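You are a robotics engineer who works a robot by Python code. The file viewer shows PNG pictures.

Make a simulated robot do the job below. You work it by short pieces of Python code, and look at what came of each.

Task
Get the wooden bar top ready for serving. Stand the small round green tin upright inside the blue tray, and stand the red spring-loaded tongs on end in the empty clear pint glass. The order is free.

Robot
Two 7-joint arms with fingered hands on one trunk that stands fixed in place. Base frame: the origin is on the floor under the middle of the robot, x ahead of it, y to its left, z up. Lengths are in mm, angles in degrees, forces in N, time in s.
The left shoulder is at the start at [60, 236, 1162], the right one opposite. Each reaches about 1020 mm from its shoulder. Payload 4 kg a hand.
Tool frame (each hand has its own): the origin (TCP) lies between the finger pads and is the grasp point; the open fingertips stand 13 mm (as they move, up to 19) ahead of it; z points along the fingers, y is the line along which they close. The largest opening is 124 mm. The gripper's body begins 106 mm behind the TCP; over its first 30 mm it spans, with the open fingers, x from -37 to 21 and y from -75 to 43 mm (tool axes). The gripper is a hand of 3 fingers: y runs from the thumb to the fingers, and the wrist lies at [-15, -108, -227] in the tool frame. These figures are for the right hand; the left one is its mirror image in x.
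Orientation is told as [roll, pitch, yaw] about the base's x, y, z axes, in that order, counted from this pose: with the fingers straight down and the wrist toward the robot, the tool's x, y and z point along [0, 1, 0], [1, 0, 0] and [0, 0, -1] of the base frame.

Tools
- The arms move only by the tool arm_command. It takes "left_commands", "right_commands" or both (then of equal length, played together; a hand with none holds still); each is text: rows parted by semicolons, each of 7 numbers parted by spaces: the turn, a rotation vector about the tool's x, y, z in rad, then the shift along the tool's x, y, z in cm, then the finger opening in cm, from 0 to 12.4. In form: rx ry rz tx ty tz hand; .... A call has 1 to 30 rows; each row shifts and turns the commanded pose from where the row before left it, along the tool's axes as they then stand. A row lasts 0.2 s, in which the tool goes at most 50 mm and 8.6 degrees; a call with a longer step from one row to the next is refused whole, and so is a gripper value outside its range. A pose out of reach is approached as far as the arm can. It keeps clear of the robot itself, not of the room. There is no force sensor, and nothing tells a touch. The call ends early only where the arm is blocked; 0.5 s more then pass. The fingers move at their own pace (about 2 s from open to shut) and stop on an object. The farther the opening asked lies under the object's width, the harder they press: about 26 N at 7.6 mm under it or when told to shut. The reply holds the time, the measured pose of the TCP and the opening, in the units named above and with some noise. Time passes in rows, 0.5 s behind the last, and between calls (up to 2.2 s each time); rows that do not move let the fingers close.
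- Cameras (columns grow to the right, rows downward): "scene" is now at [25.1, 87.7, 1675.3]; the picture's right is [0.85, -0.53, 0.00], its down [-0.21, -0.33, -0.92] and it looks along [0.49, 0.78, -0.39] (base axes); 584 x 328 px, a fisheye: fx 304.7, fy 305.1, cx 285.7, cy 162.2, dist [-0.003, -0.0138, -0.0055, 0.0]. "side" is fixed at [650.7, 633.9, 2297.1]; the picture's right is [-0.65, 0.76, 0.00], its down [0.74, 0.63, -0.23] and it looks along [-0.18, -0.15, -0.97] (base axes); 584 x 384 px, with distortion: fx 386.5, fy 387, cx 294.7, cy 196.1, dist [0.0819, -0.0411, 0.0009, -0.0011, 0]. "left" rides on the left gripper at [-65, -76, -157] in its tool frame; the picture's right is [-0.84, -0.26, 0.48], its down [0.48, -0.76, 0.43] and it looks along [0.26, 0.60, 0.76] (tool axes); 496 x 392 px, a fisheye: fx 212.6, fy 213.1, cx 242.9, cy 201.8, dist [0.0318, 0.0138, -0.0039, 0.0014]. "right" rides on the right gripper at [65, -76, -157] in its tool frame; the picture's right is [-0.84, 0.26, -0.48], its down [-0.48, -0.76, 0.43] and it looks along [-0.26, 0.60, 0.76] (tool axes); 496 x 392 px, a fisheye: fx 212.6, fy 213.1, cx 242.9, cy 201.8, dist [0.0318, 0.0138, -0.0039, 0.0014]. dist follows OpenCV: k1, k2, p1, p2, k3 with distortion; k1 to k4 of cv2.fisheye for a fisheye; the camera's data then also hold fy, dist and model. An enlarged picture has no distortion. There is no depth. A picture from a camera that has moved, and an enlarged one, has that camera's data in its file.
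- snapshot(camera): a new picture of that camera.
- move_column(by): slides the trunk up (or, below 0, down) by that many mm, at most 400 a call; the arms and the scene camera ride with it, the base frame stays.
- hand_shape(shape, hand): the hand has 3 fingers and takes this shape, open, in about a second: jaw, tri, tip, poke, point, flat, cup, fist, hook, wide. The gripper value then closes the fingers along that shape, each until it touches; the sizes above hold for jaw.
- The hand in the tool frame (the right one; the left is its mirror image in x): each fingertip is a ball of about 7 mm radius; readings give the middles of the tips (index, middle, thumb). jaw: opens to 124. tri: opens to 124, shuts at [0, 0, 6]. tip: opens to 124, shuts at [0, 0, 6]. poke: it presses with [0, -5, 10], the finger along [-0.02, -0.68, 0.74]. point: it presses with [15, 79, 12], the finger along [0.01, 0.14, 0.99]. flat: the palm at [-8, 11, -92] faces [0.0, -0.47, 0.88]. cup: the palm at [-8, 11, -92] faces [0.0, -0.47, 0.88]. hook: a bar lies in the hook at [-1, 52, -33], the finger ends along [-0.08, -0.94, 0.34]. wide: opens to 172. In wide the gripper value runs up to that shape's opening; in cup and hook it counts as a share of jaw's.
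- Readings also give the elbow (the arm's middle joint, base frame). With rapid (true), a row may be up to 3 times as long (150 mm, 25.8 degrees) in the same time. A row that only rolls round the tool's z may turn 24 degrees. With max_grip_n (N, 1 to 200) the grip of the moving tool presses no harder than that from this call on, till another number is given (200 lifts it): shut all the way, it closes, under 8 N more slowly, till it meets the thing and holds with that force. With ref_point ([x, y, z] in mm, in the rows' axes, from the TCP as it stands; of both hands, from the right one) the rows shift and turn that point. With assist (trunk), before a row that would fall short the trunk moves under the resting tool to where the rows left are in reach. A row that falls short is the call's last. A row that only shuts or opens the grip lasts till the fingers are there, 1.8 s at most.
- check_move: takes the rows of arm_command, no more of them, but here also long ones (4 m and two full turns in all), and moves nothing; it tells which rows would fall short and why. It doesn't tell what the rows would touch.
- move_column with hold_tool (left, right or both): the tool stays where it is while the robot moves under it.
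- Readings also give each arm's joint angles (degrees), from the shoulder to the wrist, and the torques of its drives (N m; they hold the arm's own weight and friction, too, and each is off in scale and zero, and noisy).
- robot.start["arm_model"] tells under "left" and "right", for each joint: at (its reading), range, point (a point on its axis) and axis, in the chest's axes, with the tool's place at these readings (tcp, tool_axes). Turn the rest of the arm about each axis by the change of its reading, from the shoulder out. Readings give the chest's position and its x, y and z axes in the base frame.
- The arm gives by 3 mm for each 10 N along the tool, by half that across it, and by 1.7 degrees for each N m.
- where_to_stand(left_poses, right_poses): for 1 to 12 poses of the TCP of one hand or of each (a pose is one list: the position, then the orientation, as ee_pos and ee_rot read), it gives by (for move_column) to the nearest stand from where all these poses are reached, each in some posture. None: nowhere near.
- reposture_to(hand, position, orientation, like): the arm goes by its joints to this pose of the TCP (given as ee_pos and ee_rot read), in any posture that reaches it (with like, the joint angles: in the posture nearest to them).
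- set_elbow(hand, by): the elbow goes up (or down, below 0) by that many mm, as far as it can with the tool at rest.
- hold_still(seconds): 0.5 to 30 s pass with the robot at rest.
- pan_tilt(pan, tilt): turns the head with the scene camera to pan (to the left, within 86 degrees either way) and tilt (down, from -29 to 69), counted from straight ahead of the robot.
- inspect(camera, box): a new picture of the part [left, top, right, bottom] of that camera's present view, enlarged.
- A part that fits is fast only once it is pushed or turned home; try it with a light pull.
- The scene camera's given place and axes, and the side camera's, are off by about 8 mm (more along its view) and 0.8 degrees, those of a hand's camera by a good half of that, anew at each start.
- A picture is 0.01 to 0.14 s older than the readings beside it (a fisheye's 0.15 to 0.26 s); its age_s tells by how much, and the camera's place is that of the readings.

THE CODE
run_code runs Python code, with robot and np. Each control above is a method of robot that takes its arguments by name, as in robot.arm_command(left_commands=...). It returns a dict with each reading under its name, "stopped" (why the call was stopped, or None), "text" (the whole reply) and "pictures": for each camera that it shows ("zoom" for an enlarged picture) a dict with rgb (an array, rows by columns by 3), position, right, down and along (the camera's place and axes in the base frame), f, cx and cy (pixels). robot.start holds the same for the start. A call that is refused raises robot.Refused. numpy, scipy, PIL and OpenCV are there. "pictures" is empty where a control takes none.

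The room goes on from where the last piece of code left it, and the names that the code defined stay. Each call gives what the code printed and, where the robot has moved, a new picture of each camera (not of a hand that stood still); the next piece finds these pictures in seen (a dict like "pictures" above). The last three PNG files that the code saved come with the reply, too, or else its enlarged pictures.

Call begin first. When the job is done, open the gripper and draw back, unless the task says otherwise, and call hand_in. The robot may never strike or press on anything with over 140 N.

Request:
begin()

```text
The code runs in /workdir/runs/start0.
time: 0.0
left_ee_pos: [295.9, 429.0, 1493.2]
left_ee_rot: [-0.2, 0.0, 0.1]
left_grip_width: 123.3
left_shape: jaw
left_fingertips: [[-8.4, 68.6, 5.2], [9.0, 69.0, 4.6], [-0.3, -68.8, 2.8]]
left_joint angles: [5.8, -29.9, 1.4, 87.6, -12.5, 83.0, -14.0]
left_joint torques: [0.78, 1.07, 3.69, -6.88, 0.28, -0.66, 0.05]
left_elbow: [-104.7, 342.7, 1510.4]
right_ee_pos: [440.4, 15.4, 1457.2]
right_ee_rot: [0.0, 0.0, 0.0]
right_grip_width: 123.8
right_shape: jaw
right_fingertips: [[8.1, 69.4, 4.6], [-9.2, 69.4, 6.0], [0.6, -68.7, 2.3]]
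right_joint angles: [-60.1, 10.5, -5.3, 81.5, -40.1, 81.5, 52.1]
right_joint torques: [-3.11, -7.33, 1.77, -8.4, -0.55, -0.34, 0.07]
right_elbow: [119.4, -278.2, 1555.3]
trunk travel left (down, up): [-525.0, 65.0]
chest position: [0.5, 0.7, 1162.2]
chest axes: [[1.0, -0.0004, -0.0004], [0.0004, 1.0, -0.0007], [0.0004, 0.0007, 1.0]]
head pan, tilt: [57.9, 23.1]
at 0 s; pictures: scene, right, left, side
```

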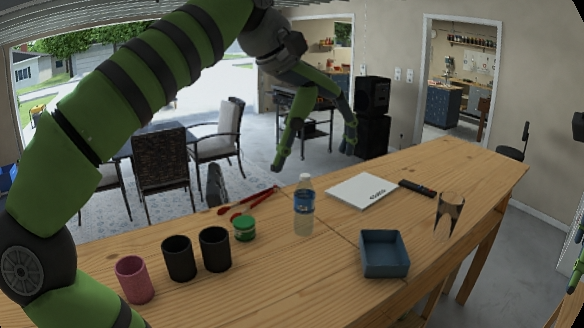

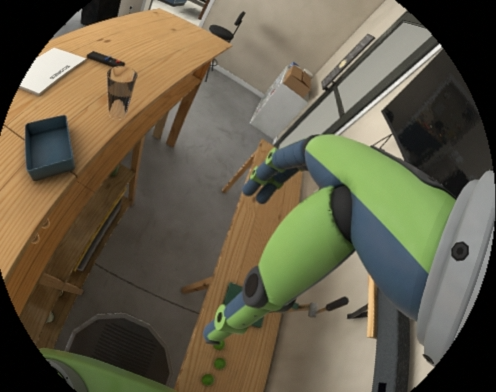

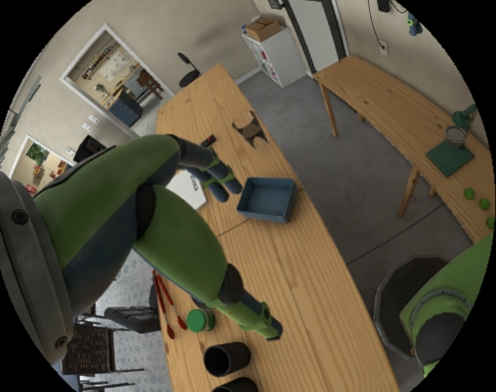

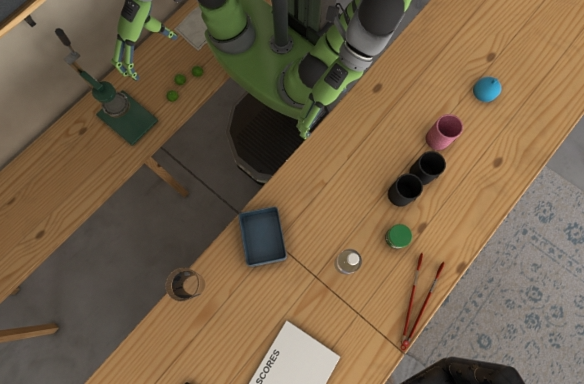

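```python
import json
s=robot.start
print(s.keys())
for k,v in s['pictures'].items():
    print(k,{kk:(vv if kk!='rgb' else vv.shape) for kk,vv in v.items()})
print(json.dumps(s['arm_model'],default=lambda o:o.tolist()))
z1=robot.inspect(camera='side',box=[370,210,470,360])
print({kk:(vv if kk!='rgb' else vv.shape) for kk,vv in z1['pictures']['zoom'].items()})
z2=robot.inspect(camera='scene',box=[195,170,295,250])
z3=robot.inspect(camera='side',box=[150,190,310,320])
print(z1['text'])
```

```text
dict_keys(['stopped', 'text', 'time', 'left_ee_pos', 'left_ee_rot', 'left_grip_width', 'left_shape', 'left_fingertips', 'left_joint angles', 'left_joint torques', 'left_elbow', 'right_ee_pos', 'right_ee_rot', 'right_grip_width', 'right_shape', 'right_fingertips', 'right_joint angles', 'right_joint torques', 'right_elbow', 'trunk travel left (down, up)', 'chest position', 'chest axes', 'head pan, tilt', 'pictures', 'arm_model'])
scene {'position': array([  25.1,   87.7, 1675.3]), 'right': array([ 8.466e-01, -5.322e-01,  1.000e-04]), 'down': array([-0.2094, -0.3333, -0.9193]), 'along': array([ 0.4893,  0.7782, -0.3936]), 'f': 304.7, 'cx': 285.7, 'cy': 162.2, 'fy': 305.1, 'dist': array([-0.003 , -0.0138, -0.0055,  0.    ]), 'model': 'fisheye', 'age_s': 0.201, 'rgb': (328, 584, 3)}
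right {'position': array([ 365.4,   80.7, 1612.6]), 'right': array([ 0.2572, -0.8377,  0.4817]), 'down': array([-0.7599, -0.4832, -0.4347]), 'along': array([ 0.5969, -0.2543, -0.761 ]), 'f': 212.6, 'cx': 242.9, 'cy': 201.8, 'fy': 213.1, 'dist': array([ 0.0318,  0.0138, -0.0039,  0.0014]), 'model': 'fisheye', 'age_s': 0.237, 'rgb': (392, 496, 3)}
left {'position': array([ 220. ,  364.8, 1651.8]), 'right': array([-0.2561, -0.8385, -0.4809]), 'down': array([-0.7609,  0.4818, -0.4346]), 'along': array([ 0.5961,  0.2547, -0.7614]), 'f': 212.6, 'cx': 242.9, 'cy': 201.8, 'fy': 213.1, 'dist': array([ 0.0318,  0.0138, -0.0039,  0.0014]), 'model': 'fisheye', 'age_s': 0.231, 'rgb': (392, 496, 3)}
side {'position': array([ 650.7,  633.9, 2297.1]), 'right': array([-0.6506,  0.7594,  0.    ]), 'down': array([ 0.7387,  0.6329, -0.2319]), 'along': array([-0.1761, -0.1509, -0.9727]), 'f': 386.5, 'cx': 294.7, 'cy': 196.1, 'fy': 387.0, 'dist': array([ 0.0819, -0.0411,  0.0009, -0.0011,  0.    ]), 'model': 'radial', 'age_s': 0.095, 'rgb': (384, 584, 3)}
{"left": {"at": [5.76, -29.95, 1.39, 87.56, -12.54, 83.0, -13.96], "range": [[-129.0, 129.0], [-84.0, 118.0], [-147.0, 147.0], [2.0, 147.0], [-164.0, 164.0], [-115.0, 115.0], [-172.0, 172.0]], "point": [[59.6, 175.8, -161.2], [59.6, 234.7, 0.5], [0.3, 264.5, 99.6], [-104.1, 343.0, 348.5], [-24.9, 380.9, 437.7], [187.8, 441.6, 559.7], [229.9, 441.6, 503.8]], "axis": [[-0.0003, 0.3422, 0.9396], [-0.1002, 0.9349, -0.3405], [0.497, -0.2495, -0.8311], [-0.0793, 0.9407, -0.3298], [-0.8422, -0.2402, -0.4828], [-0.1932, 0.9703, -0.1458], [-0.6023, 0.0001, 0.7983]], "slides": [false, false, false, false, false, false, false], "tcp": [295.5, 426.4, 333.0], "tool_axes": [[-0.0005, 1.0, -0.0005], [1.0, 0.0005, 0.0006], [0.0006, -0.0005, -1.0]]}, "right":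 {"at": [-60.11, 10.53, -5.28, 81.51, -40.12, 81.49, 52.07], "range": [[-129.0, 129.0], [-84.0, 118.0], [-147.0, 147.0], [2.0, 147.0], [-164.0, 164.0], [-115.0, 115.0], [-172.0, 172.0]], "point": [[59.6, -177.3, -161.5], [59.6, -236.4, 0.1], [70.4, -259.0, 116.8], [117.9, -279.5, 393.0], [186.5, -198.9, 459.9], [331.6, -2.0, 522.7], [373.8, -2.0, 466.8]], "axis": [[0.0003, 0.3436, -0.9391], [-0.8671, 0.468, 0.1709], [0.0907, -0.1891, 0.9778], [-0.8183, 0.5454, 0.1813], [0.5747, 0.7797, 0.2485], [-0.6296, 0.6153, -0.4745], [0.6021, 0.0004, -0.7984]], "slides": [false, false, false, false, false, false, false], "tcp": [439.3, 13.2, 296.0], "tool_axes": [[0.0004, 1.0, 0.0008], [1.0, -0.0004, 0.0004], [0.0004, 0.0008, -1.0]]}}
{'position': array([ 650.7,  633.9, 2297.1]), 'right': array([-0.6506,  0.7594,  0.    ]), 'down': array([ 0.7387,  0.6329, -0.2319]), 'along': array([-0.1761, -0.1509, -0.9727]), 'f': 1009.2, 'cx': -30.9, 'cy': -35.8, 'age_s': 0.095, 'rgb': (385, 584, 3)}
2.61 times; it has an f, cx and cy of its own
at 0 s; pictures: 002_zoom.png, 003_zoom.png, 004_zoom.png
```

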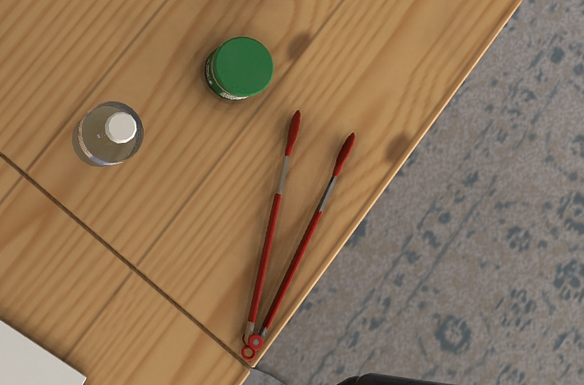

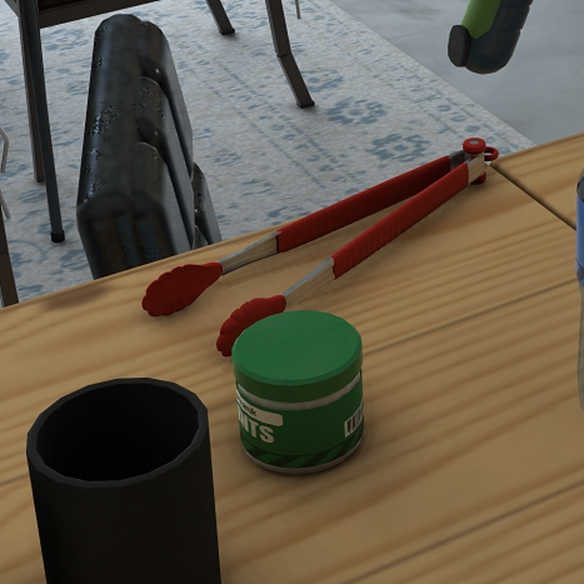

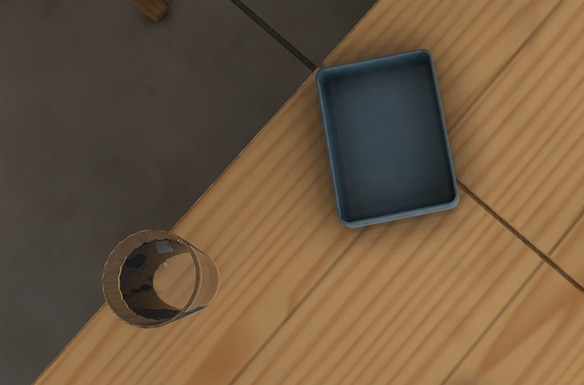

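```python
import cv2, numpy as np
from PIL import Image
from scipy.spatial.transform import Rotation as Rot
np.set_printoptions(precision=1,suppress=True,linewidth=160)
def ray(p,u,v):
    fx=p['f']; fy=p.get('fy',fx)
    K=np.array([[fx,0,p['cx']],[0,fy,p['cy']],[0,0,1.]])
    m=p.get('model')
    if m=='fisheye':
        xd=(u-p['cx'])/fx; yd=(v-p['cy'])/fy
        td=np.hypot(xd,yd); th=td; k=p['dist']
        for i in range(30):
            f=th*(1+k[0]*th**2+k[1]*th**4+k[2]*th**6+k[3]*th**8)-td
            df=1+3*k[0]*th**2+5*k[1]*th**4+7*k[2]*th**6+9*k[3]*th**8
            th-=f/df
        d=np.array([np.sin(th)*xd/max(td,1e-9),np.sin(th)*yd/max(td,1e-9),np.cos(th)])
    elif m=='radial':
        q=cv2.undistortPoints(np.array([[[u,v]]],float),K,np.array(p['dist'],float))[0,0]
        d=np.array([q[0],q[1],1.])
    else:
        d=np.array([(u-p['cx'])/fx,(v-p['cy'])/fy,1.])
    w=d[0]*np.array(p['right'])+d[1]*np.array(p['down'])+d[2]*np.array(p['along'])
    return np.array(p['position'],float),w/np.linalg.norm(w)
def proj(p,X):
    X=np.atleast_2d(np.array(X,float))-p['position']
    c=np.stack([X@p['right'],X@p['down'],X@p['along']],1)
    fx=p['f']; fy=p.get('fy',fx); m=p.get('model')
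    if m=='fisheye':
        r=np.hypot(c[:,0],c[:,1]); th=np.arctan2(r,c[:,2]); k=p['dist']
        td=th*(1+k[0]*th**2+k[1]*th**4+k[2]*th**6+k[3]*th**8)
        x=c[:,0]/np.maximum(r,1e-9)*td; y=c[:,1]/np.maximum(r,1e-9)*td
    else:
        x=c[:,0]/c[:,2]; y=c[:,1]/c[:,2]
        if m=='radial':
            k=p['dist']; r2=x*x+y*y; s=1+k[0]*r2+k[1]*r2**2+k[4]*r2**3
            x,y=x*s+2*k[2]*x*y+k[3]*(r2+2*x*x), y*s+k[2]*(r2+2*y*y)+2*k[3]*x*y
    return np.stack([x*fx+p['cx'],y*fy+p['cy']],1)
def tri(*obs):
    A=np.zeros((3,3));b=np.zeros(3);R=[]
    for p,u,v in obs:
        o,d=ray(p,u,v);M=np.eye(3)-np.outer(d,d);A+=M;b+=M@o;R.append((o,M))
    X=np.linalg.solve(A,b)
    return X,np.array([np.linalg.norm(M@(X-o)) for o,M in R])
def onz(p,u,v,z):
    o,d=ray(p,u,v); return o+d*(z-o[2])/d[2]
Z1=z1['pictures']['zoom'];Z2=z2['pictures']['zoom'];Z3=z3['pictures']['zoom']
print('tin top',tri((Z1,243,66),(Z2,298,346)))
print('hinge top',tri((Z1,255,342),(Z2,474,143)))
print('tip1',tri((Z1,297,111),(Z2,218,340)))
print('tip2',tri((Z1,352,133),(Z2,142,303)))
z4=robot.inspect(camera='scene',box=[345,175,485,290]);Z4=z4['pictures']['zoom']
z5=robot.inspect(camera='left',box=[215,95,315,235]);Z5=z5['pictures']['zoom']
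z6=robot.inspect(camera='right',box=[15,55,155,190]);Z6=z6['pictures']['zoom']
```

```text
tin top (array([ 325.1,  775.4, 1164.6]), array([10.8, 10.8]))
hinge top (array([ 548.9,  972.2, 1135.2]), array([12.4, 12.4]))
tip1 (array([ 313.4,  859.9, 1123.4]), array([12.1, 12.1]))
tip2 (array([ 291.4,  923.5, 1120.7]), array([12.2, 12.2]))
at 0 s; pictures: 005_zoom.png, 006_zoom.png, 007_zoom.png
```

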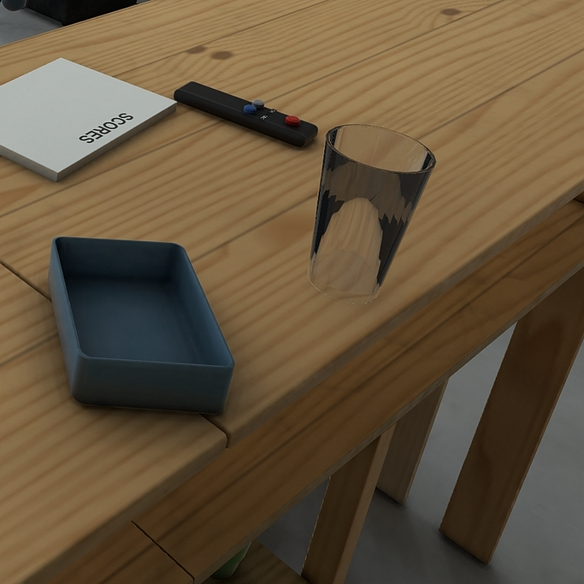

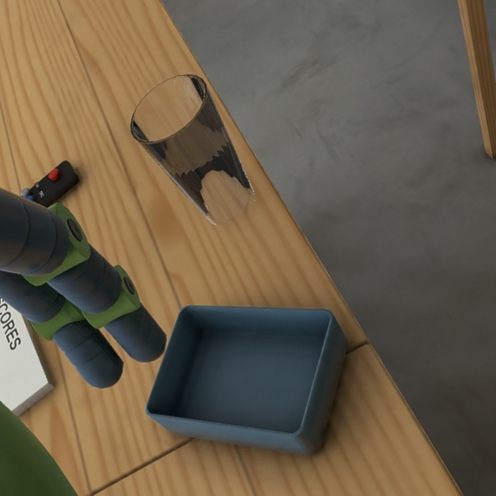

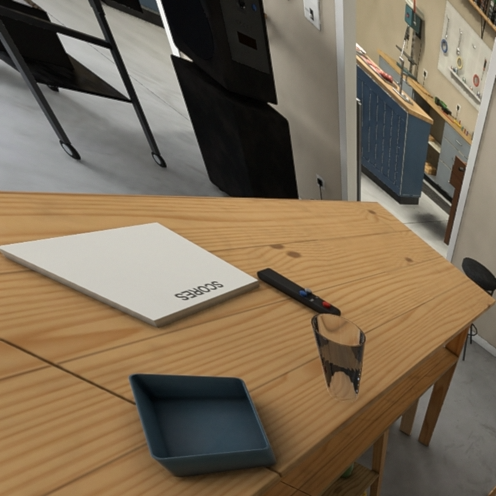

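```python
print(tri((Z3,318,68),(Z4,235,366),(Z5,333,310),(Z6,271,449)))
print(tri((Z3,430,49),(Z4,77,358),(Z5,300,435),(Z6,157,460)))
print(tri((Z3,459,203),(Z4,53,237),(Z5,146,412),(Z6,130,375)))
print(tri((Z3,343,224),(Z4,181,244),(Z5,183,306),(Z6,243,378)))
print('rim',tri((Z3,151,278),(Z4,380,149),(Z5,169,108),(Z6,338,329)))
print('base',tri((Z3,188,279),(Z4,345,280),(Z5,232,205),(Z6,343,387)))
S=robot.start['pictures']
print('tin',tri((S['left'],197,320),(Z1,243,66),(Z2,298,346)))
print('cup1',tri((S['left'],216,359),(S['side'],409,186),(S['scene'],213,235)))
print('bottle',tri((S['side'],354,259),(S['scene'],305,175)))
print('cup2',tri((S['side'],432,163),(S['scene'],176,243)))
print('cup3',tri((S['side'],450,127),(S['scene'],129,265)))
for u,v in [(240,215),(165,295),(88,383),(405,33),(403,351),(583,115)]:
    print(onz(S['side'],u,v,1105))
z7=robot.inspect(camera='left',box=[135,255,255,385]);Z7=z7['pictures']['zoom']
z8=robot.inspect(camera='scene',box=[210,175,290,225]);Z8=z8['pictures']['zoom']
z9=robot.inspect(camera='side',box=[385,245,470,355]);Z9=z9['pictures']['zoom']
```

```text
(array([ 584.8,  367.8, 1159.1]), array([6.9, 8.8, 4.6, 5.8]))
(array([ 494. ,  440.7, 1155.5]), array([9.7, 9.8, 5.3, 5. ]))
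(array([ 591.6,  564. , 1155.7]), array([9.7, 8.9, 5.1, 6.3]))
(array([ 683. ,  491.6, 1157.4]), array([7.4, 9.3, 4.6, 3.7]))
rim (array([ 823.5,  408.7, 1257.9]), array([7.8, 9.2, 6.4, 5.2]))
base (array([ 824. ,  407.5, 1115.3]), array([9.4, 9.3, 7.3, 3.8]))
tin (array([ 323.1,  774.6, 1161.6]), array([ 4.8, 11.1, 11.1]))
cup1 (array([ 203.6,  702.3, 1205.3]), array([ 0.7, 10.9, 10.8]))
bottle (array([ 489.8,  706.8, 1303.7]), array([9.7, 9.7]))
cup2 (array([ 105.8,  710.2, 1209.1]), array([10.5, 10.5]))
cup3 (array([ -24.6,  683.2, 1203.3]), array([11.1, 11.1]))
[ 592.2  358.5 1105. ]
[ 911.   353.4 1105. ]
[1208.7  360.3 1105. ]
[-254.2  361.8 1105. ]
[ 578.   978.5 1105. ]
[-376.7  981.6 1105. ]
at 0 s; pictures: 008_zoom.png, 009_zoom.png, 010_zoom.png
```

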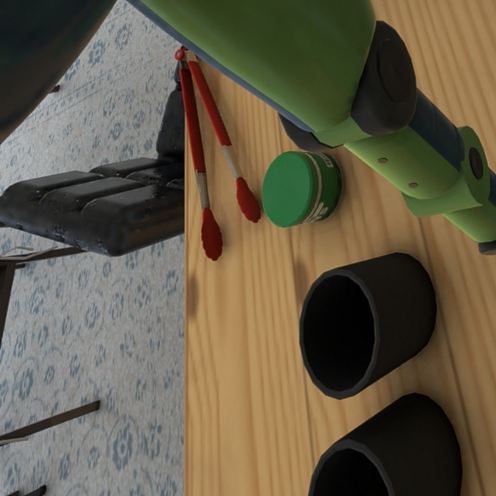

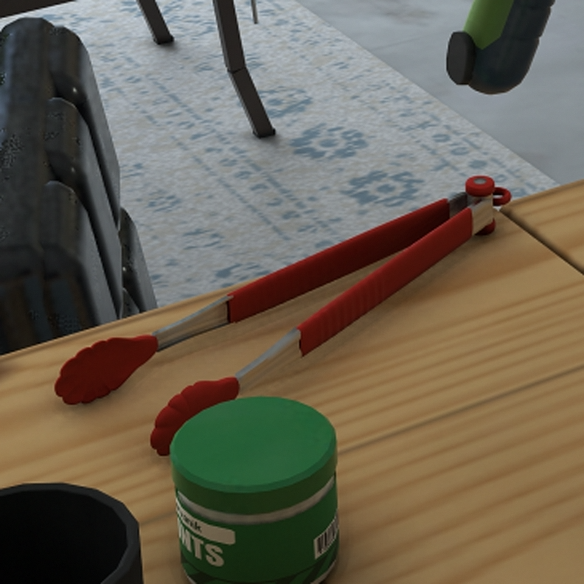

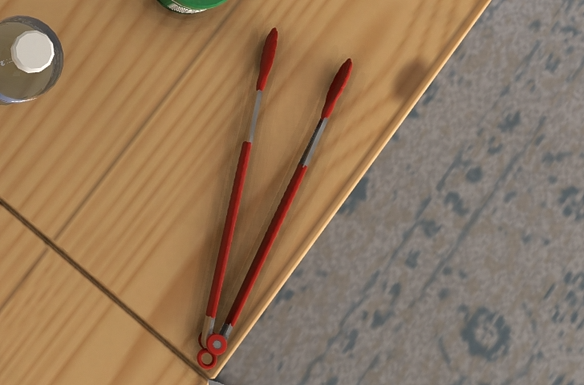

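```python
import time
R0=np.array([[0,1,0],[1,0,0],[0,0,-1.]]).T
def Rm(rpy): return Rot.from_euler('xyz',rpy,degrees=True).as_matrix()@R0
def rpy(R): return Rot.from_matrix(R@R0.T).as_euler('xyz',degrees=True)
last=robot.start
def pose(r=None,h='left'):
    r=r or last
    return np.array(r[h+'_ee_pos'],float),Rm(r[h+'_ee_rot'])
def mkrows(p0,Ra,wps,g,step=30,astep=6.5):
    rows=[];p=np.array(p0,float);R=Ra
    for p1,R1 in wps:
        p1=np.array(p1,float)
        rv=Rot.from_matrix(R.T@R1).as_rotvec()
        n=max(1,int(np.ceil(np.linalg.norm(p1-p)/step)),int(np.ceil(np.degrees(np.linalg.norm(rv))/astep)))
        dp=(p1-p)/n;dR=Rot.from_rotvec(rv/n).as_matrix()
        for i in range(n):
            t=R.T@dp/10
            rows.append(list(rv/n)+list(t)+[g/10])
            R=R@dR;p=p+dp
    return rows
def txt(rows): return '; '.join(' '.join('%.5f'%x for x in r) for r in rows)
def chk(wps,g=100,step=1000,astep=170):
    p,R=pose()
    r=robot.check_move(left_commands=txt(mkrows(p,R,wps,g,step,astep)))
    print(r['text']);return r
def frame(z,x):
    z=np.array(z,float);z/=np.linalg.norm(z);x=np.array(x,float);x-=z*(x@z);x/=np.linalg.norm(x)
    return np.stack([x,np.cross(z,x),z],1)
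Rt=Rm([0,0,107])
r=chk([([323,773,1300],Rm([0,0,30])),([323,773,1140],Rm([0,0,30])),([323,773,1400],Rm([0,0,30])),([588,466,1400],Rm([0,0,52])),([588,466,1140],Rm([0,0,52]))])
print(r.keys())
for a in [-20,0,20,40,60]:
    Rg=frame([np.cos(np.radians(a)),np.sin(np.radians(a)),0],[0,0,1])
    print('---',a,rpy(Rg))
    r=chk([([385,912,1300],Rt),([385,912,1120],Rt),([385,850,1400],Rt),([600,600,1550],Rg),([823,408,1470],Rg),([823,408,1300],Rg)])
```

```text
every row is in reach
left fingertips at the last pose, as now bent (base frame): [[637.0, 514.0, 1136.0], [624.0, 525.0, 1136.0], [546.0, 411.0, 1139.0]]
dict_keys(['stopped', 'text', 'every row is in reach', 'left fingertips at the last pose, as now bent (base frame)', 'pictures'])
--- -20 [  90.    0. -110.]
left hand would fall short: row 4, 5, 6 (row 4: the arm is stretched; short by 359.0 mm and 153.0 degrees; another posture of the arm reaches the last pose; with assist the robot looks for a place from which the rows are in reach)
left fingertips at the last pose, as now bent (base frame): [[804.0, 340.0, 1293.0], [804.0, 340.0, 1310.0], [849.0, 470.0, 1301.0]]
--- 0 [ 90.   0. -90.]
left hand would fall short: row 4, 5, 6 (row 4: the arm is stretched; short by 359.0 mm and 167.0 degrees; another posture of the arm reaches the last pose; with assist the robot looks for a place from which the rows are in reach)
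left fingertips at the last pose, as now bent (base frame): [[828.0, 337.0, 1293.0], [828.0, 337.0, 1310.0], [825.0, 475.0, 1301.0]]
--- 20 [ 90.   0. -70.]
every row is in reach
left fingertips at the last pose, as now bent (base frame): [[851.0, 343.0, 1293.0], [851.0, 343.0, 1310.0], [802.0, 472.0, 1301.0]]
--- 40 [ 90.   0. -50.]
every row is in reach
left fingertips at the last pose, as now bent (base frame): [[871.0, 357.0, 1293.0], [871.0, 357.0, 1310.0], [780.0, 461.0, 1301.0]]
--- 60 [ 90.   0. -30.]
every row is in reach
left fingertips at the last pose, as now bent (base frame): [[885.0, 376.0, 1293.0], [885.0, 376.0, 1310.0], [764.0, 443.0, 1301.0]]
at 0 s; pictures: scene, side
```

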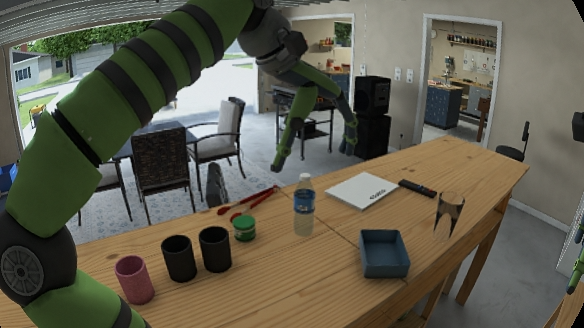

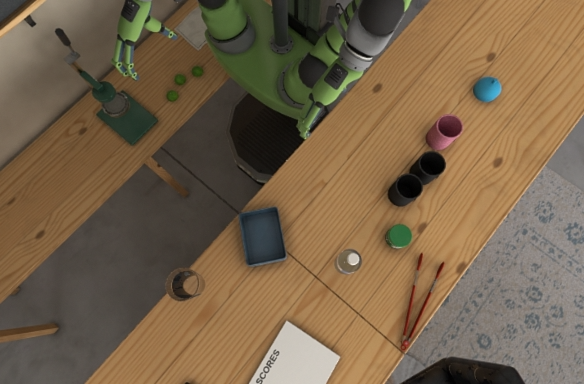

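```python
def show(r):
    print('t',r['time'],'stopped',r['stopped'],'pos',r['left_ee_pos'],'rot',r['left_ee_rot'],'grip',r['left_grip_width'])
    print(' q',r['left_joint angles'],'elbow',r['left_elbow'],'chest',r['chest position'])
    print(' tq',r['left_joint torques'],'tips',r['left_fingertips'])
G=124
CMD=None
def go(wps,g=None,step=30,astep=6.5,tail=1,**kw):
    global last,G,CMD
    if g is not None: G=g
    p,R=CMD if CMD is not None else pose()
    rows=mkrows(p,R,wps,G,step,astep)+[[0]*6+[G/10]]*tail
    for i in range(0,len(rows),30):
        last=robot.arm_command(left_commands=txt(rows[i:i+30]),**kw)
        if last['stopped']:
            print(last['text']);CMD=None;return last
    CMD=(np.array(wps[-1][0],float),wps[-1][1])
    show(last)
    pm,Rr=pose()
    print(' err',pm-CMD[0],np.degrees(Rot.from_matrix(Rr@CMD[1].T).as_rotvec()))
    return last
def grip(g,n=1,**kw):
    global last,G
    G=g
    last=robot.arm_command(left_commands=txt([[0]*6+[G/10]]*n),**kw);show(last);return last
last=robot.move_column(by=50);show(last)
go([([323,700,1480],Rm([0,0,30]))])
print(last['text'])
```

```text
t 1.3 stopped None pos [297.2, 429.0, 1542.3] rot [-0.3, 0.0, 0.1] grip 123.3
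 q [5.6, -30.0, 1.2, 87.8, -12.6, 82.9, -13.9] elbow [-104.5, 342.4, 1560.6] chest [0.0, 0.7, 1211.4]
 tq [0.88, 1.86, 4.21, -6.95, 0.28, -0.57, 0.05] tips [[-8.4, 68.6, 5.2], [9.0, 69.0, 4.6], [-0.3, -68.8, 2.8]]
t 4.1 stopped None pos [323.3, 701.2, 1481.9] rot [0.2, -0.3, 30.2] grip 123.3
 q [11.5, -12.2, -30.0, 71.2, -9.1, 69.3, -20.6] elbow [6.1, 382.5, 1581.2] chest [0.3, 1.0, 1211.5]
 tq [-1.55, -4.99, 3.86, -8.13, 0.35, -0.6, 0.05] tips [[-8.4, 68.6, 5.2], [9.0, 69.0, 4.6], [-0.3, -68.8, 2.8]]
 err [0.3 1.2 1.9] [ 0.3 -0.2  0.2]
time: 4.1
left_ee_pos: [323.3, 701.2, 1481.9]
left_ee_rot: [0.2, -0.3, 30.2]
left_grip_width: 123.3
left_shape: jaw
left_fingertips: [[-8.4, 68.6, 5.2], [9.0, 69.0, 4.6], [-0.3, -68.8, 2.8]]
left_joint angles: [11.5, -12.2, -30.0, 71.2, -9.1, 69.3, -20.6]
left_joint torques: [-1.55, -4.99, 3.86, -8.13, 0.35, -0.6, 0.05]
left_elbow: [6.1, 382.5, 1581.2]
right_ee_pos: [440.8, 16.0, 1506.9]
right_ee_rot: [-0.1, 0.1, -0.1]
right_grip_width: 123.8
right_shape: jaw
right_fingertips: [[8.1, 69.4, 4.6], [-9.2, 69.4, 6.0], [0.6, -68.7, 2.3]]
right_joint angles: [-60.3, 10.5, -5.5, 81.6, -40.1, 81.5, 52.1]
right_joint torques: [-3.26, -6.74, 1.75, -8.47, -0.54, -0.31, 0.08]
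right_elbow: [118.5, -276.6, 1604.5]
left joints allow a turn about the tool's z of: [60.0, -110.0]
trunk travel left (down, up): [-575.0, 15.0]
chest position: [0.3, 1.0, 1211.5]
chest axes: [[1.0, 0.0, -0.0006], [0.0, 1.0, -0.001], [0.0006, 0.001, 1.0]]
head pan, tilt: [57.9, 23.1]
at 4 s; pictures: scene, right, left, side
```

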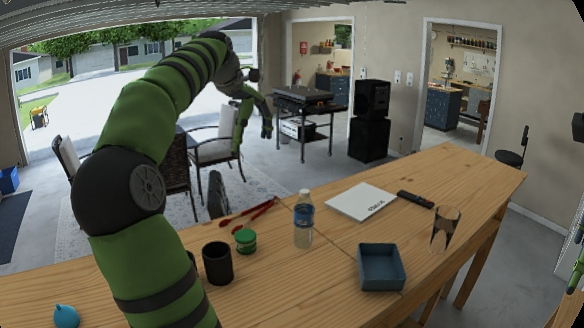

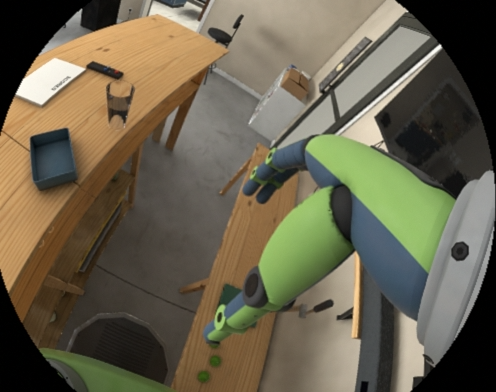

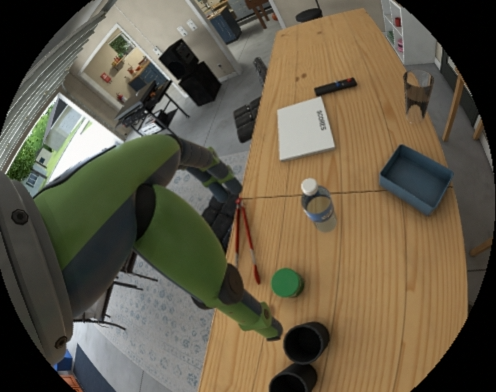

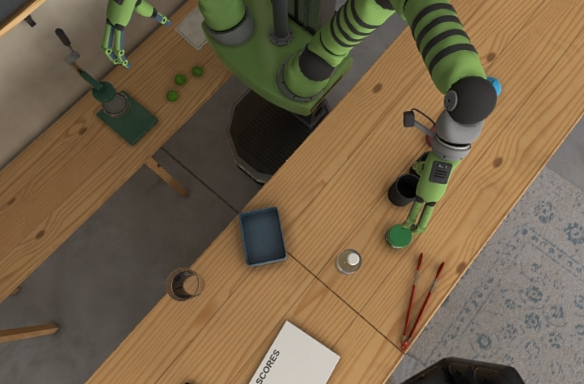

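```python
views={}
def zoom(name,cam,box):
    z=robot.inspect(camera=cam,box=box)
    p=z['pictures']['zoom'];p['pose']=pose();p['cam']=cam;views[name]=p;return p
def keep(name,p,cam='left'):
    p=dict(p);p['pose']=pose();p['cam']=cam;views[name]=p;return p
keep('A',seen['left'])
zoom('A1','left',[215,185,335,305])
zoom('A2','left',[365,130,465,230])
zoom('A3','left',[385,60,455,130])
```

```text
at 4 s; pictures: 021_zoom.png, 022_zoom.png, 023_zoom.png
```

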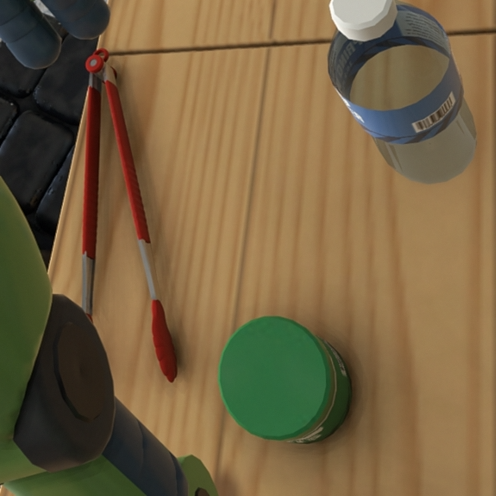

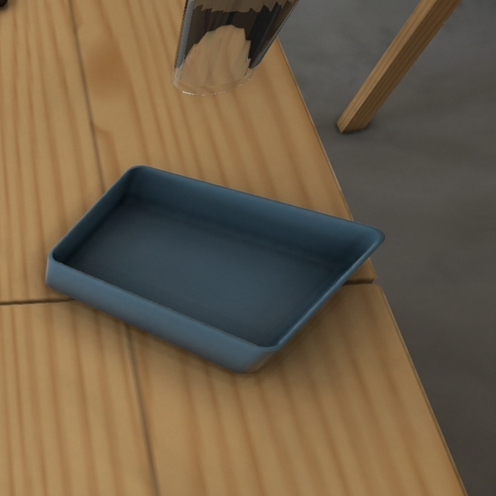

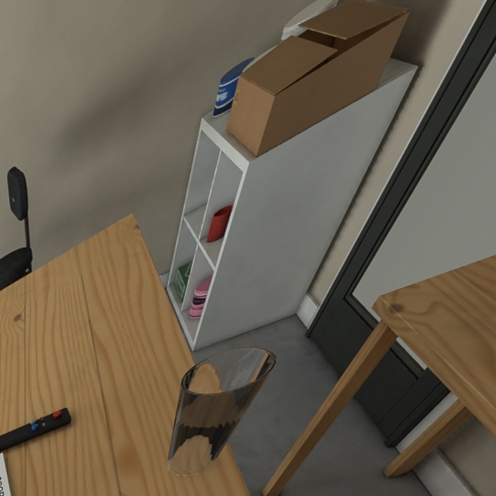

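```python
print(tri((views['A1'],273,377),(Z7,288,189)), tri((views['A1'],273,377),(Z7,288,189),(Z2,298,346),(Z1,243,66)))
go([([323,774,1440],Rm([0,0,20])),([323,774,1300],Rm([0,0,20]))],g=105)
keep('B',robot.snapshot(camera='left')['pictures']['left'])
zoom('B1','left',[160,160,360,360]);
```

```text
(array([ 319.1,  773.1, 1162.9]), array([1.9, 1.9])) (array([ 321.9,  774.4, 1163. ]), array([ 2. ,  4.6,  9.8, 12.5]))
t 6.8 stopped None pos [321.6, 773.4, 1305.2] rot [0.3, 0.0, 19.9] grip 104.4
 q [15.0, -0.3, -52.1, 84.1, 24.1, 54.7, -60.5] elbow [71.8, 403.4, 1576.3] chest [1.5, 1.7, 1211.7]
 tq [-2.02, -9.43, 2.07, -8.6, 0.57, -0.33, 0.1] tips [[-7.8, 60.7, 6.0], [9.8, 59.9, 4.9], [-0.7, -60.8, 3.8]]
 err [-1.4 -0.6  5.2] [ 0.3  0.1 -0.1]
at 7 s; pictures: scene, left, side, 026_zoom.png
```

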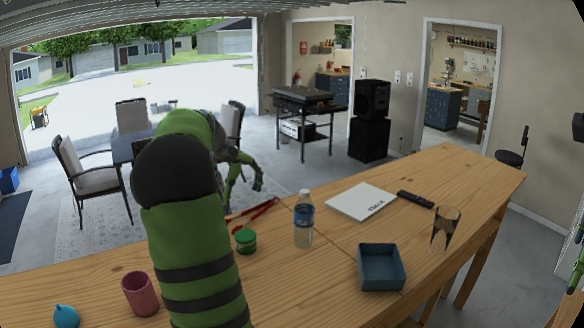

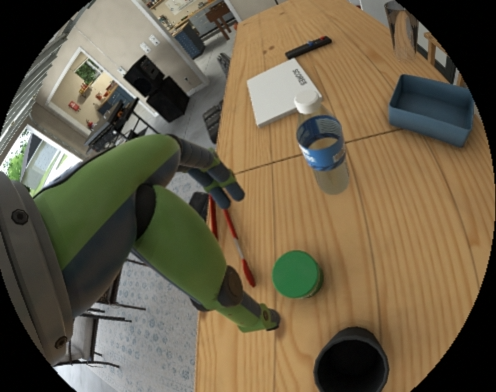

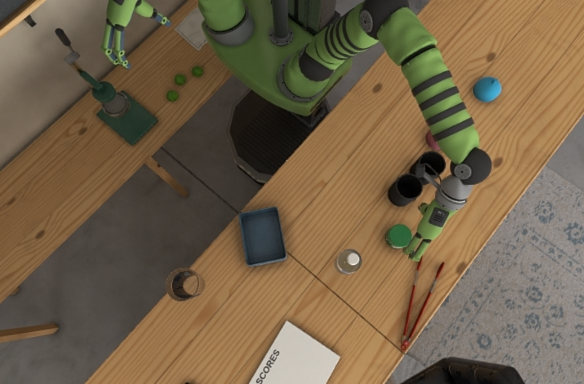

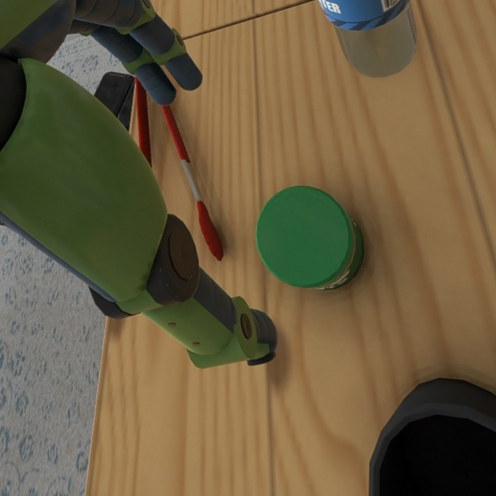

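```python
last=robot.hold_still(seconds=0.5);show(last)
keep('B',robot.snapshot(camera='left')['pictures']['left'])
b=zoom('B1','left',[257,235,337,315]);
print(b['position'],views['B']['position'])
print(tri((views['A1'],273,377),(Z7,288,189),(views['B'],294,275)))
```

```text
t 7.3 stopped None pos [321.9, 773.2, 1305.1] rot [0.3, 0.1, 19.8] grip 104.4
 q [15.0, -0.3, -52.1, 84.1, 24.1, 54.8, -60.5] elbow [71.8, 403.4, 1576.3] chest [1.5, 1.7, 1211.7]
 tq [-1.64, -8.23, 1.56, -8.84, 0.63, -0.29, 0.04] tips [[-7.8, 60.7, 6.0], [9.8, 59.9, 4.9], [-0.7, -60.8, 3.8]]
[ 272.   687.7 1462.1] [ 272.   687.7 1462.1]
(array([ 319.2,  773.1, 1162.9]), array([1.8, 2. , 0.2]))
at 7 s; pictures: scene, side, 030_zoom.png
```

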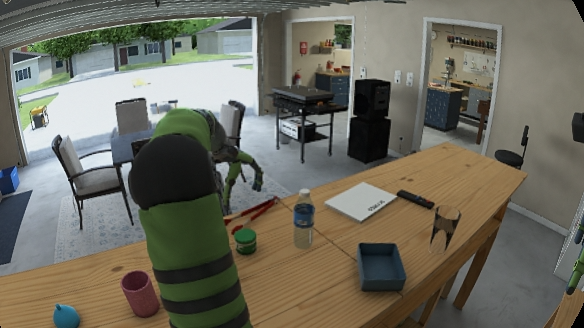

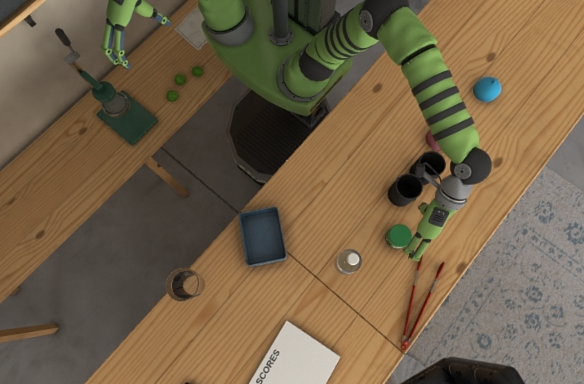

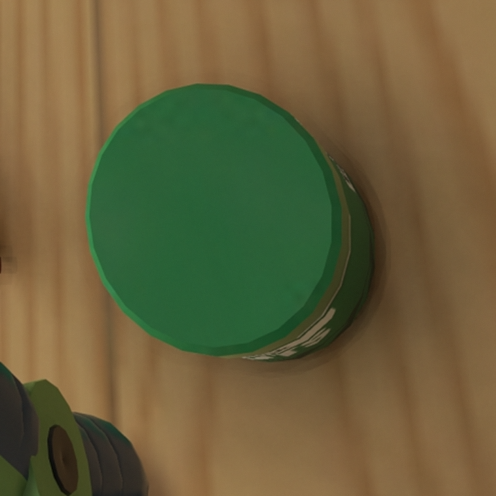

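```python
def fitc(P):
    P=np.array(P)[:,:2];A=np.c_[2*P,np.ones(len(P))];s=np.linalg.lstsq(A,(P**2).sum(1),rcond=None)[0]
    r=np.sqrt(s[2]+s[0]**2+s[1]**2);return s[:2],r,np.linalg.norm(P-s[:2],axis=1)-r
pts=[(87,215),(200,84),(334,215),(215,350),(130,116),(290,113),(301,304),(123,306)]
print(fitc([onz(b,u,v,1162) for u,v in pts]))
go([([321,774,1195],Rm([0,0,20]))],g=100,step=20)
keep('C',robot.snapshot(camera='left')['pictures']['left'])
zoom('C1','left',[170,150,350,350]);
zoom('Cs','side',[370,190,470,290]);
```

```text
(array([322.4, 773.9]), np.float64(33.92163992085847), array([ 0. ,  0.1, -0.3,  0.6, -0.8,  0.9, -1. ,  0.3]))
t 8.9 stopped None pos [321.3, 773.5, 1199.6] rot [0.3, 0.1, 19.8] grip 100.3
 q [20.3, 5.4, -52.9, 95.2, 39.5, 45.4, -77.4] elbow [105.0, 416.6, 1562.9] chest [1.7, 1.9, 1211.7]
 tq [-1.81, -11.68, 0.81, -8.42, 0.64, -0.12, 0.0] tips [[-8.0, 56.8, 4.4], [8.7, 57.4, 5.2], [-0.2, -58.3, 4.2]]
 err [ 0.3 -0.5  4.6] [ 0.2  0.2 -0.2]
at 9 s; pictures: scene, left, side, 034_zoom.png, 035_zoom.png
```

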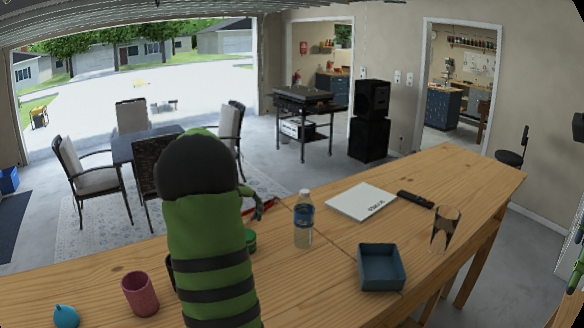

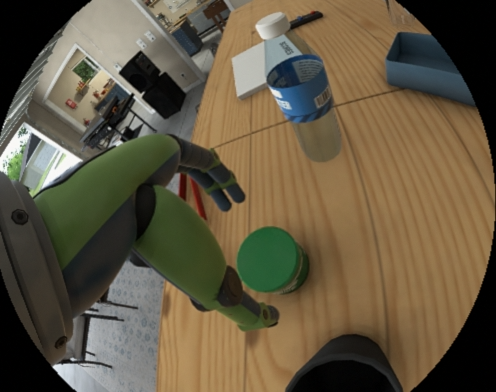

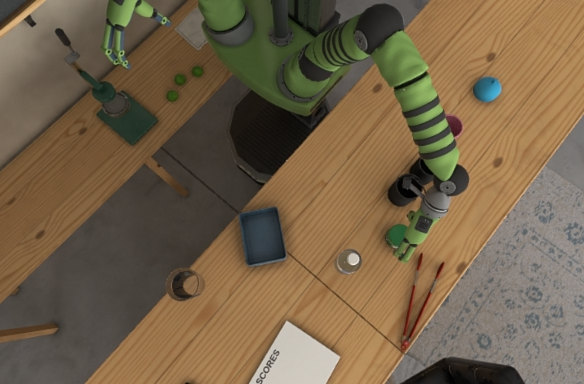

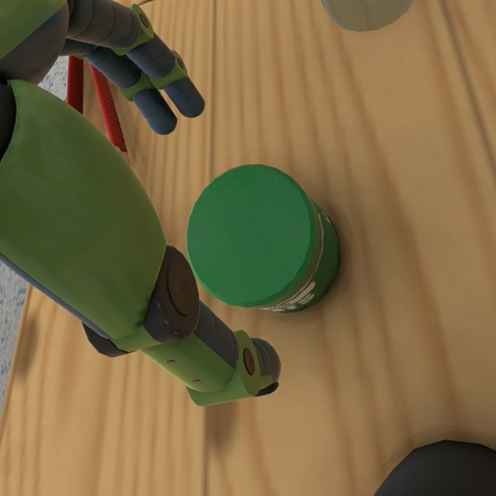

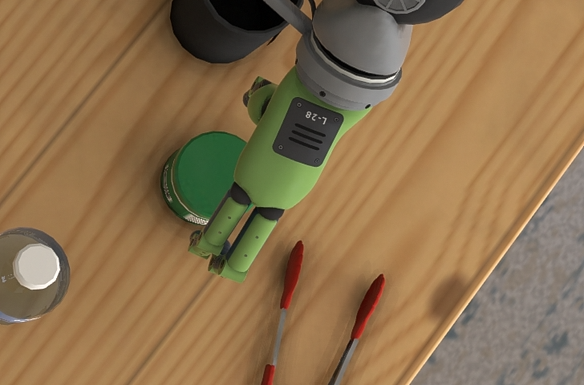

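```python
c=views['C1']
ptsC=[(187,238),(250,165),(314,232),(250,305),(205,186),(295,183),(297,280),(205,285)]
for z in [1155,1160,1165,1170]:
    print(z,fitc([onz(b,u,v,z) for u,v in pts])[:2],fitc([onz(c,u,v,z) for u,v in ptsC])[:2],onz(views['A1'],273,377,z),onz(Z7,288,189,z))
go([([322,774.5,1138],Rm([0,0,20]))],g=100,step=15)
keep('D',robot.snapshot(camera='left')['pictures']['left'])
zoom('D1','left',[150,150,350,350]);
zoom('Ds','side',[370,190,470,290]);
```

```text
1155 (array([323.6, 775.9]), np.float64(34.71288110528375)) (array([322.6, 775.5]), np.float64(34.96808997888725)) [ 321.5  775.3 1155. ] [ 318.8  780.2 1155. ]
1160 (array([322.7, 774.4]), np.float64(34.14770883067971)) (array([321.3, 773.4]), np.float64(34.102114496504946)) [ 321.2  773.6 1160. ] [ 317.9  776.  1160. ]
1165 (array([321.9, 773. ]), np.float64(33.58253655610433)) (array([320. , 771.2]), np.float64(33.23613901411863)) [ 320.8  771.8 1165. ] [ 316.9  771.8 1165. ]
1170 (array([321. , 771.6]), np.float64(33.01736428151676)) (array([318.7, 769. ]), np.float64(32.37016353172977)) [ 320.5  770.1 1170. ] [ 315.9  767.7 1170. ]
t 10.1 stopped None pos [322.0, 773.8, 1140.7] rot [0.3, 0.1, 19.8] grip 100.3
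 q [25.8, 10.4, -50.6, 99.1, 50.6, 42.5, -88.7] elbow [133.1, 433.9, 1554.2] chest [1.7, 1.9, 1211.7]
 tq [-2.06, -14.21, 0.03, -7.79, 0.63, -0.02, 0.01] tips [[-8.0, 56.8, 4.4], [8.7, 57.4, 5.2], [-0.2, -58.3, 4.2]]
 err [ 0.  -0.7  2.7] [ 0.2  0.2 -0.2]
at 10 s; pictures: scene, left, side, 039_zoom.png, 040_zoom.png
```

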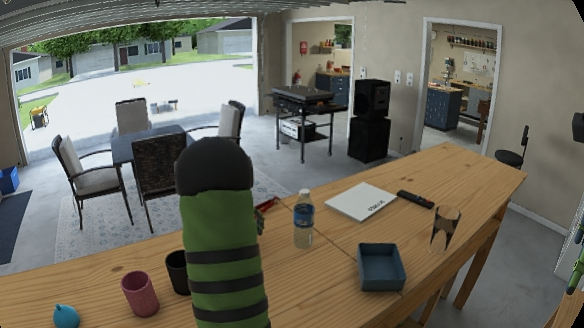

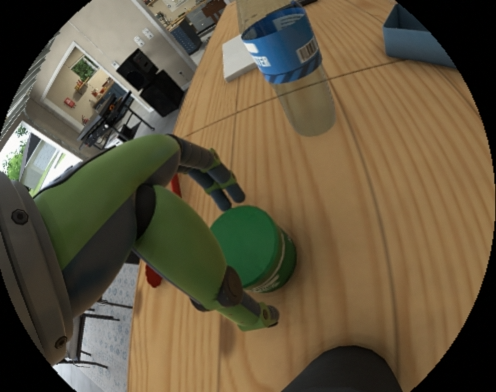

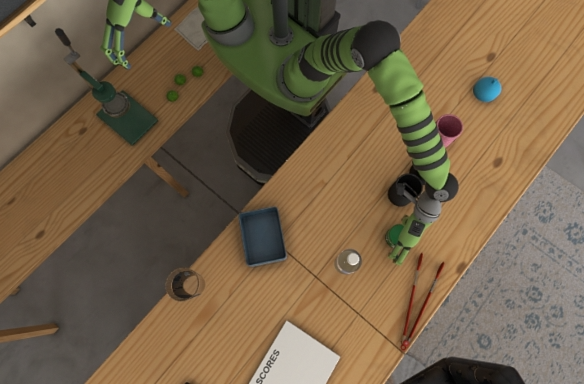

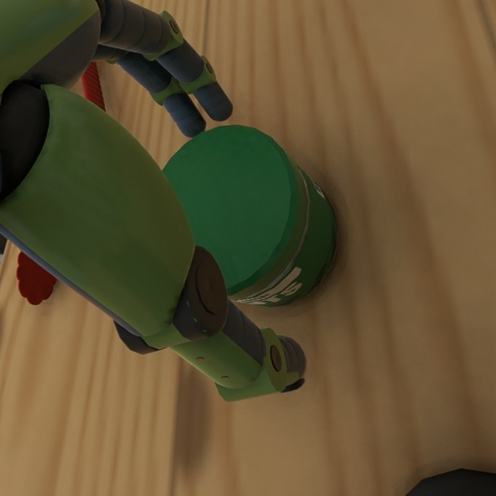

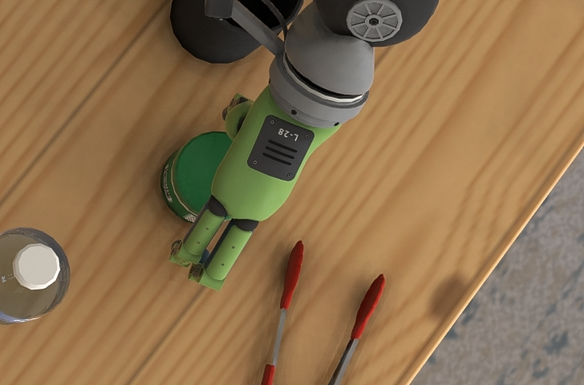

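```python
p,R=pose();d=views['D1']
print(proj(d,[p+R@np.array(t) for t in last['left_fingertips']]))
print(proj(views['Ds'],[p+R@np.array(t) for t in last['left_fingertips']]))
grip(50,n=3,max_grip_n=16)
zoom('E1','left',[150,150,350,350]);
```

```text
[[227.9 110.5]
 [202.4 125.4]
 [290.6 356.6]]
[[191.  236.6]
 [211.3 245.2]
 [244.6 102.3]]
t 11.6 stopped None pos [323.0, 774.2, 1143.2] rot [0.3, -0.1, 19.8] grip 78.1
 q [25.8, 10.3, -50.5, 99.1, 50.8, 42.5, -88.8] elbow [133.1, 433.9, 1554.2] chest [1.7, 1.7, 1211.7]
 tq [-1.37, -13.82, -0.78, -7.06, 0.37, 0.05, 0.01] tips [[-8.0, 38.8, 4.7], [9.3, 37.9, 5.3], [-0.6, -45.8, 9.1]]
at 12 s; pictures: scene, left, side, 043_zoom.png
```

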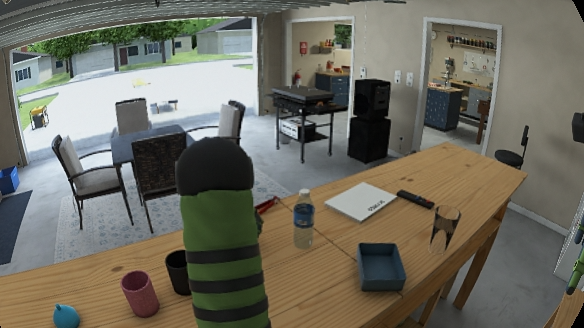

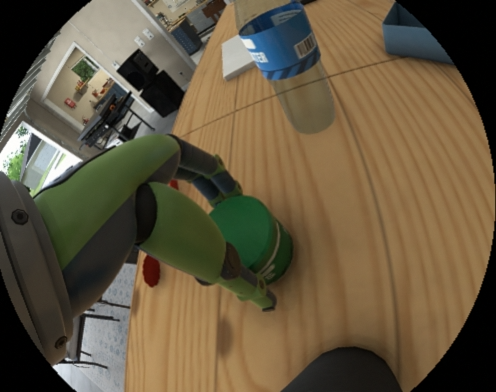

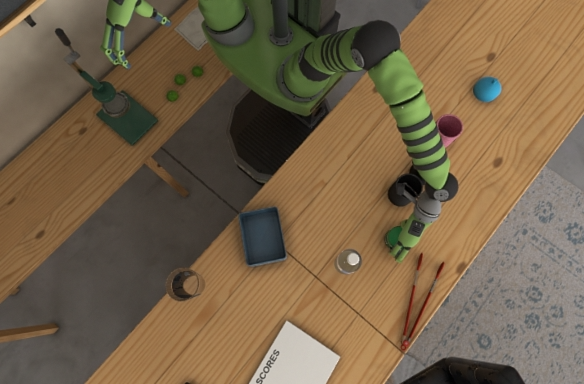

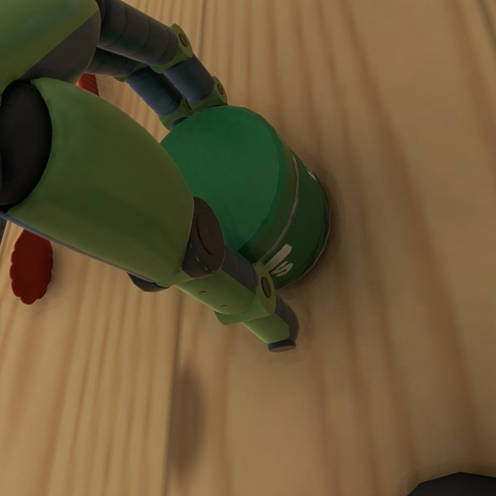

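```python
e=zoom('E2','left',[200,180,320,320]);
zoom('Es','side',[375,215,435,270]);
zoom('Er','right',[0,100,100,300]);
```

```text
at 12 s; pictures: 045_zoom.png, 046_zoom.png, 047_zoom.png
```

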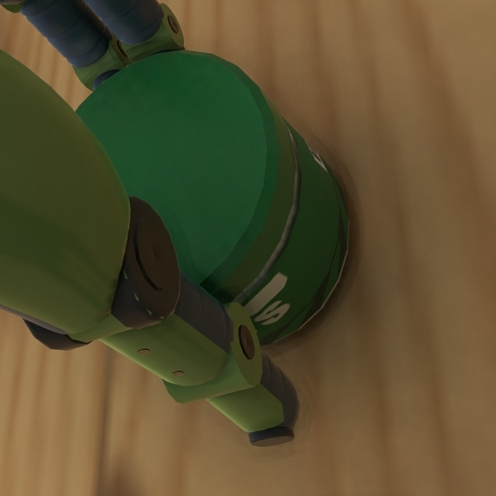

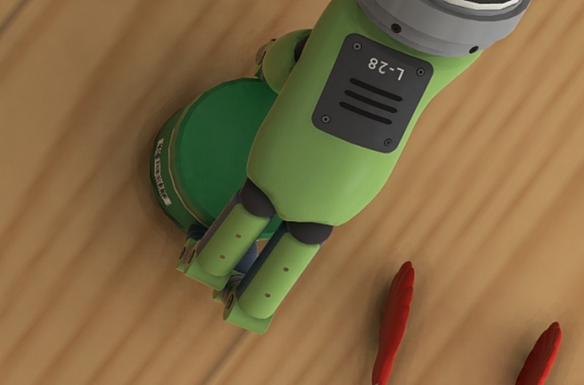

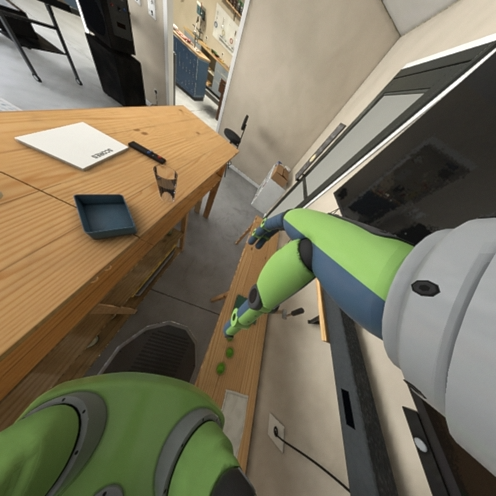

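```python
from scipy.optimize import least_squares
def circ_res(p,pts,c,n,r):
    out=[]
    for u,v in pts:
        o,d=ray(p,u,v);X=o+d*((c-o)@n)/(d@n);out.append(np.linalg.norm(X-c)-r)
    return out
def fit_tin(p,top,bot,c0,H=56,rt=33.8,rb=33):
    def f(x):
        n=np.array([x[3],x[4],1.]);n/=np.linalg.norm(n)
        return circ_res(p,top,x[:3],n,rt)+circ_res(p,bot,x[:3]-H*n,n,rb)
    s=least_squares(f,list(c0)+[0,0]);return s.x[:3],np.degrees(np.arctan(s.x[3:])),s.fun
top=[(77,108),(110,76),(150,57),(183,50),(225,58),(258,82),(276,120),(280,165),(274,215),(250,262),(222,290)]
bot=[(350,225),(343,270),(325,305),(297,330),(265,346),(343,185)]
print(fit_tin(e,top,bot,[322,774,1160]))
for g in [76,80,86,93,100]:
    last=robot.arm_command(left_commands=txt([[0]*6+[g/10]]*2))
G=100;show(last)
zoom('F1','left',[200,180,320,320]);
```

```text
(array([ 326.1,  772.1, 1170.8]), array([-0.6, -1. ]), array([-0. ,  0. , -0.4,  0.1,  0.3,  0.5, -0.1, -0.7,  0.1,  0.3, -0. , -0.2, -0.3, -0. , -0.2,  0.4,  0.4]))
t 16.7 stopped None pos [321.6, 773.8, 1141.7] rot [0.3, 0.1, 19.8] grip 100.9
 q [25.7, 10.4, -50.6, 99.1, 50.7, 42.5, -88.7] elbow [133.1, 433.9, 1554.2] chest [1.7, 1.8, 1211.7]
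 tq [-2.41, -14.26, -0.45, -8.16, 0.57, 0.04, 0.06] tips [[-8.0, 57.2, 5.1], [8.9, 57.1, 5.4], [0.1, -58.2, 3.8]]
at 17 s; pictures: scene, left, side, 053_zoom.png
```

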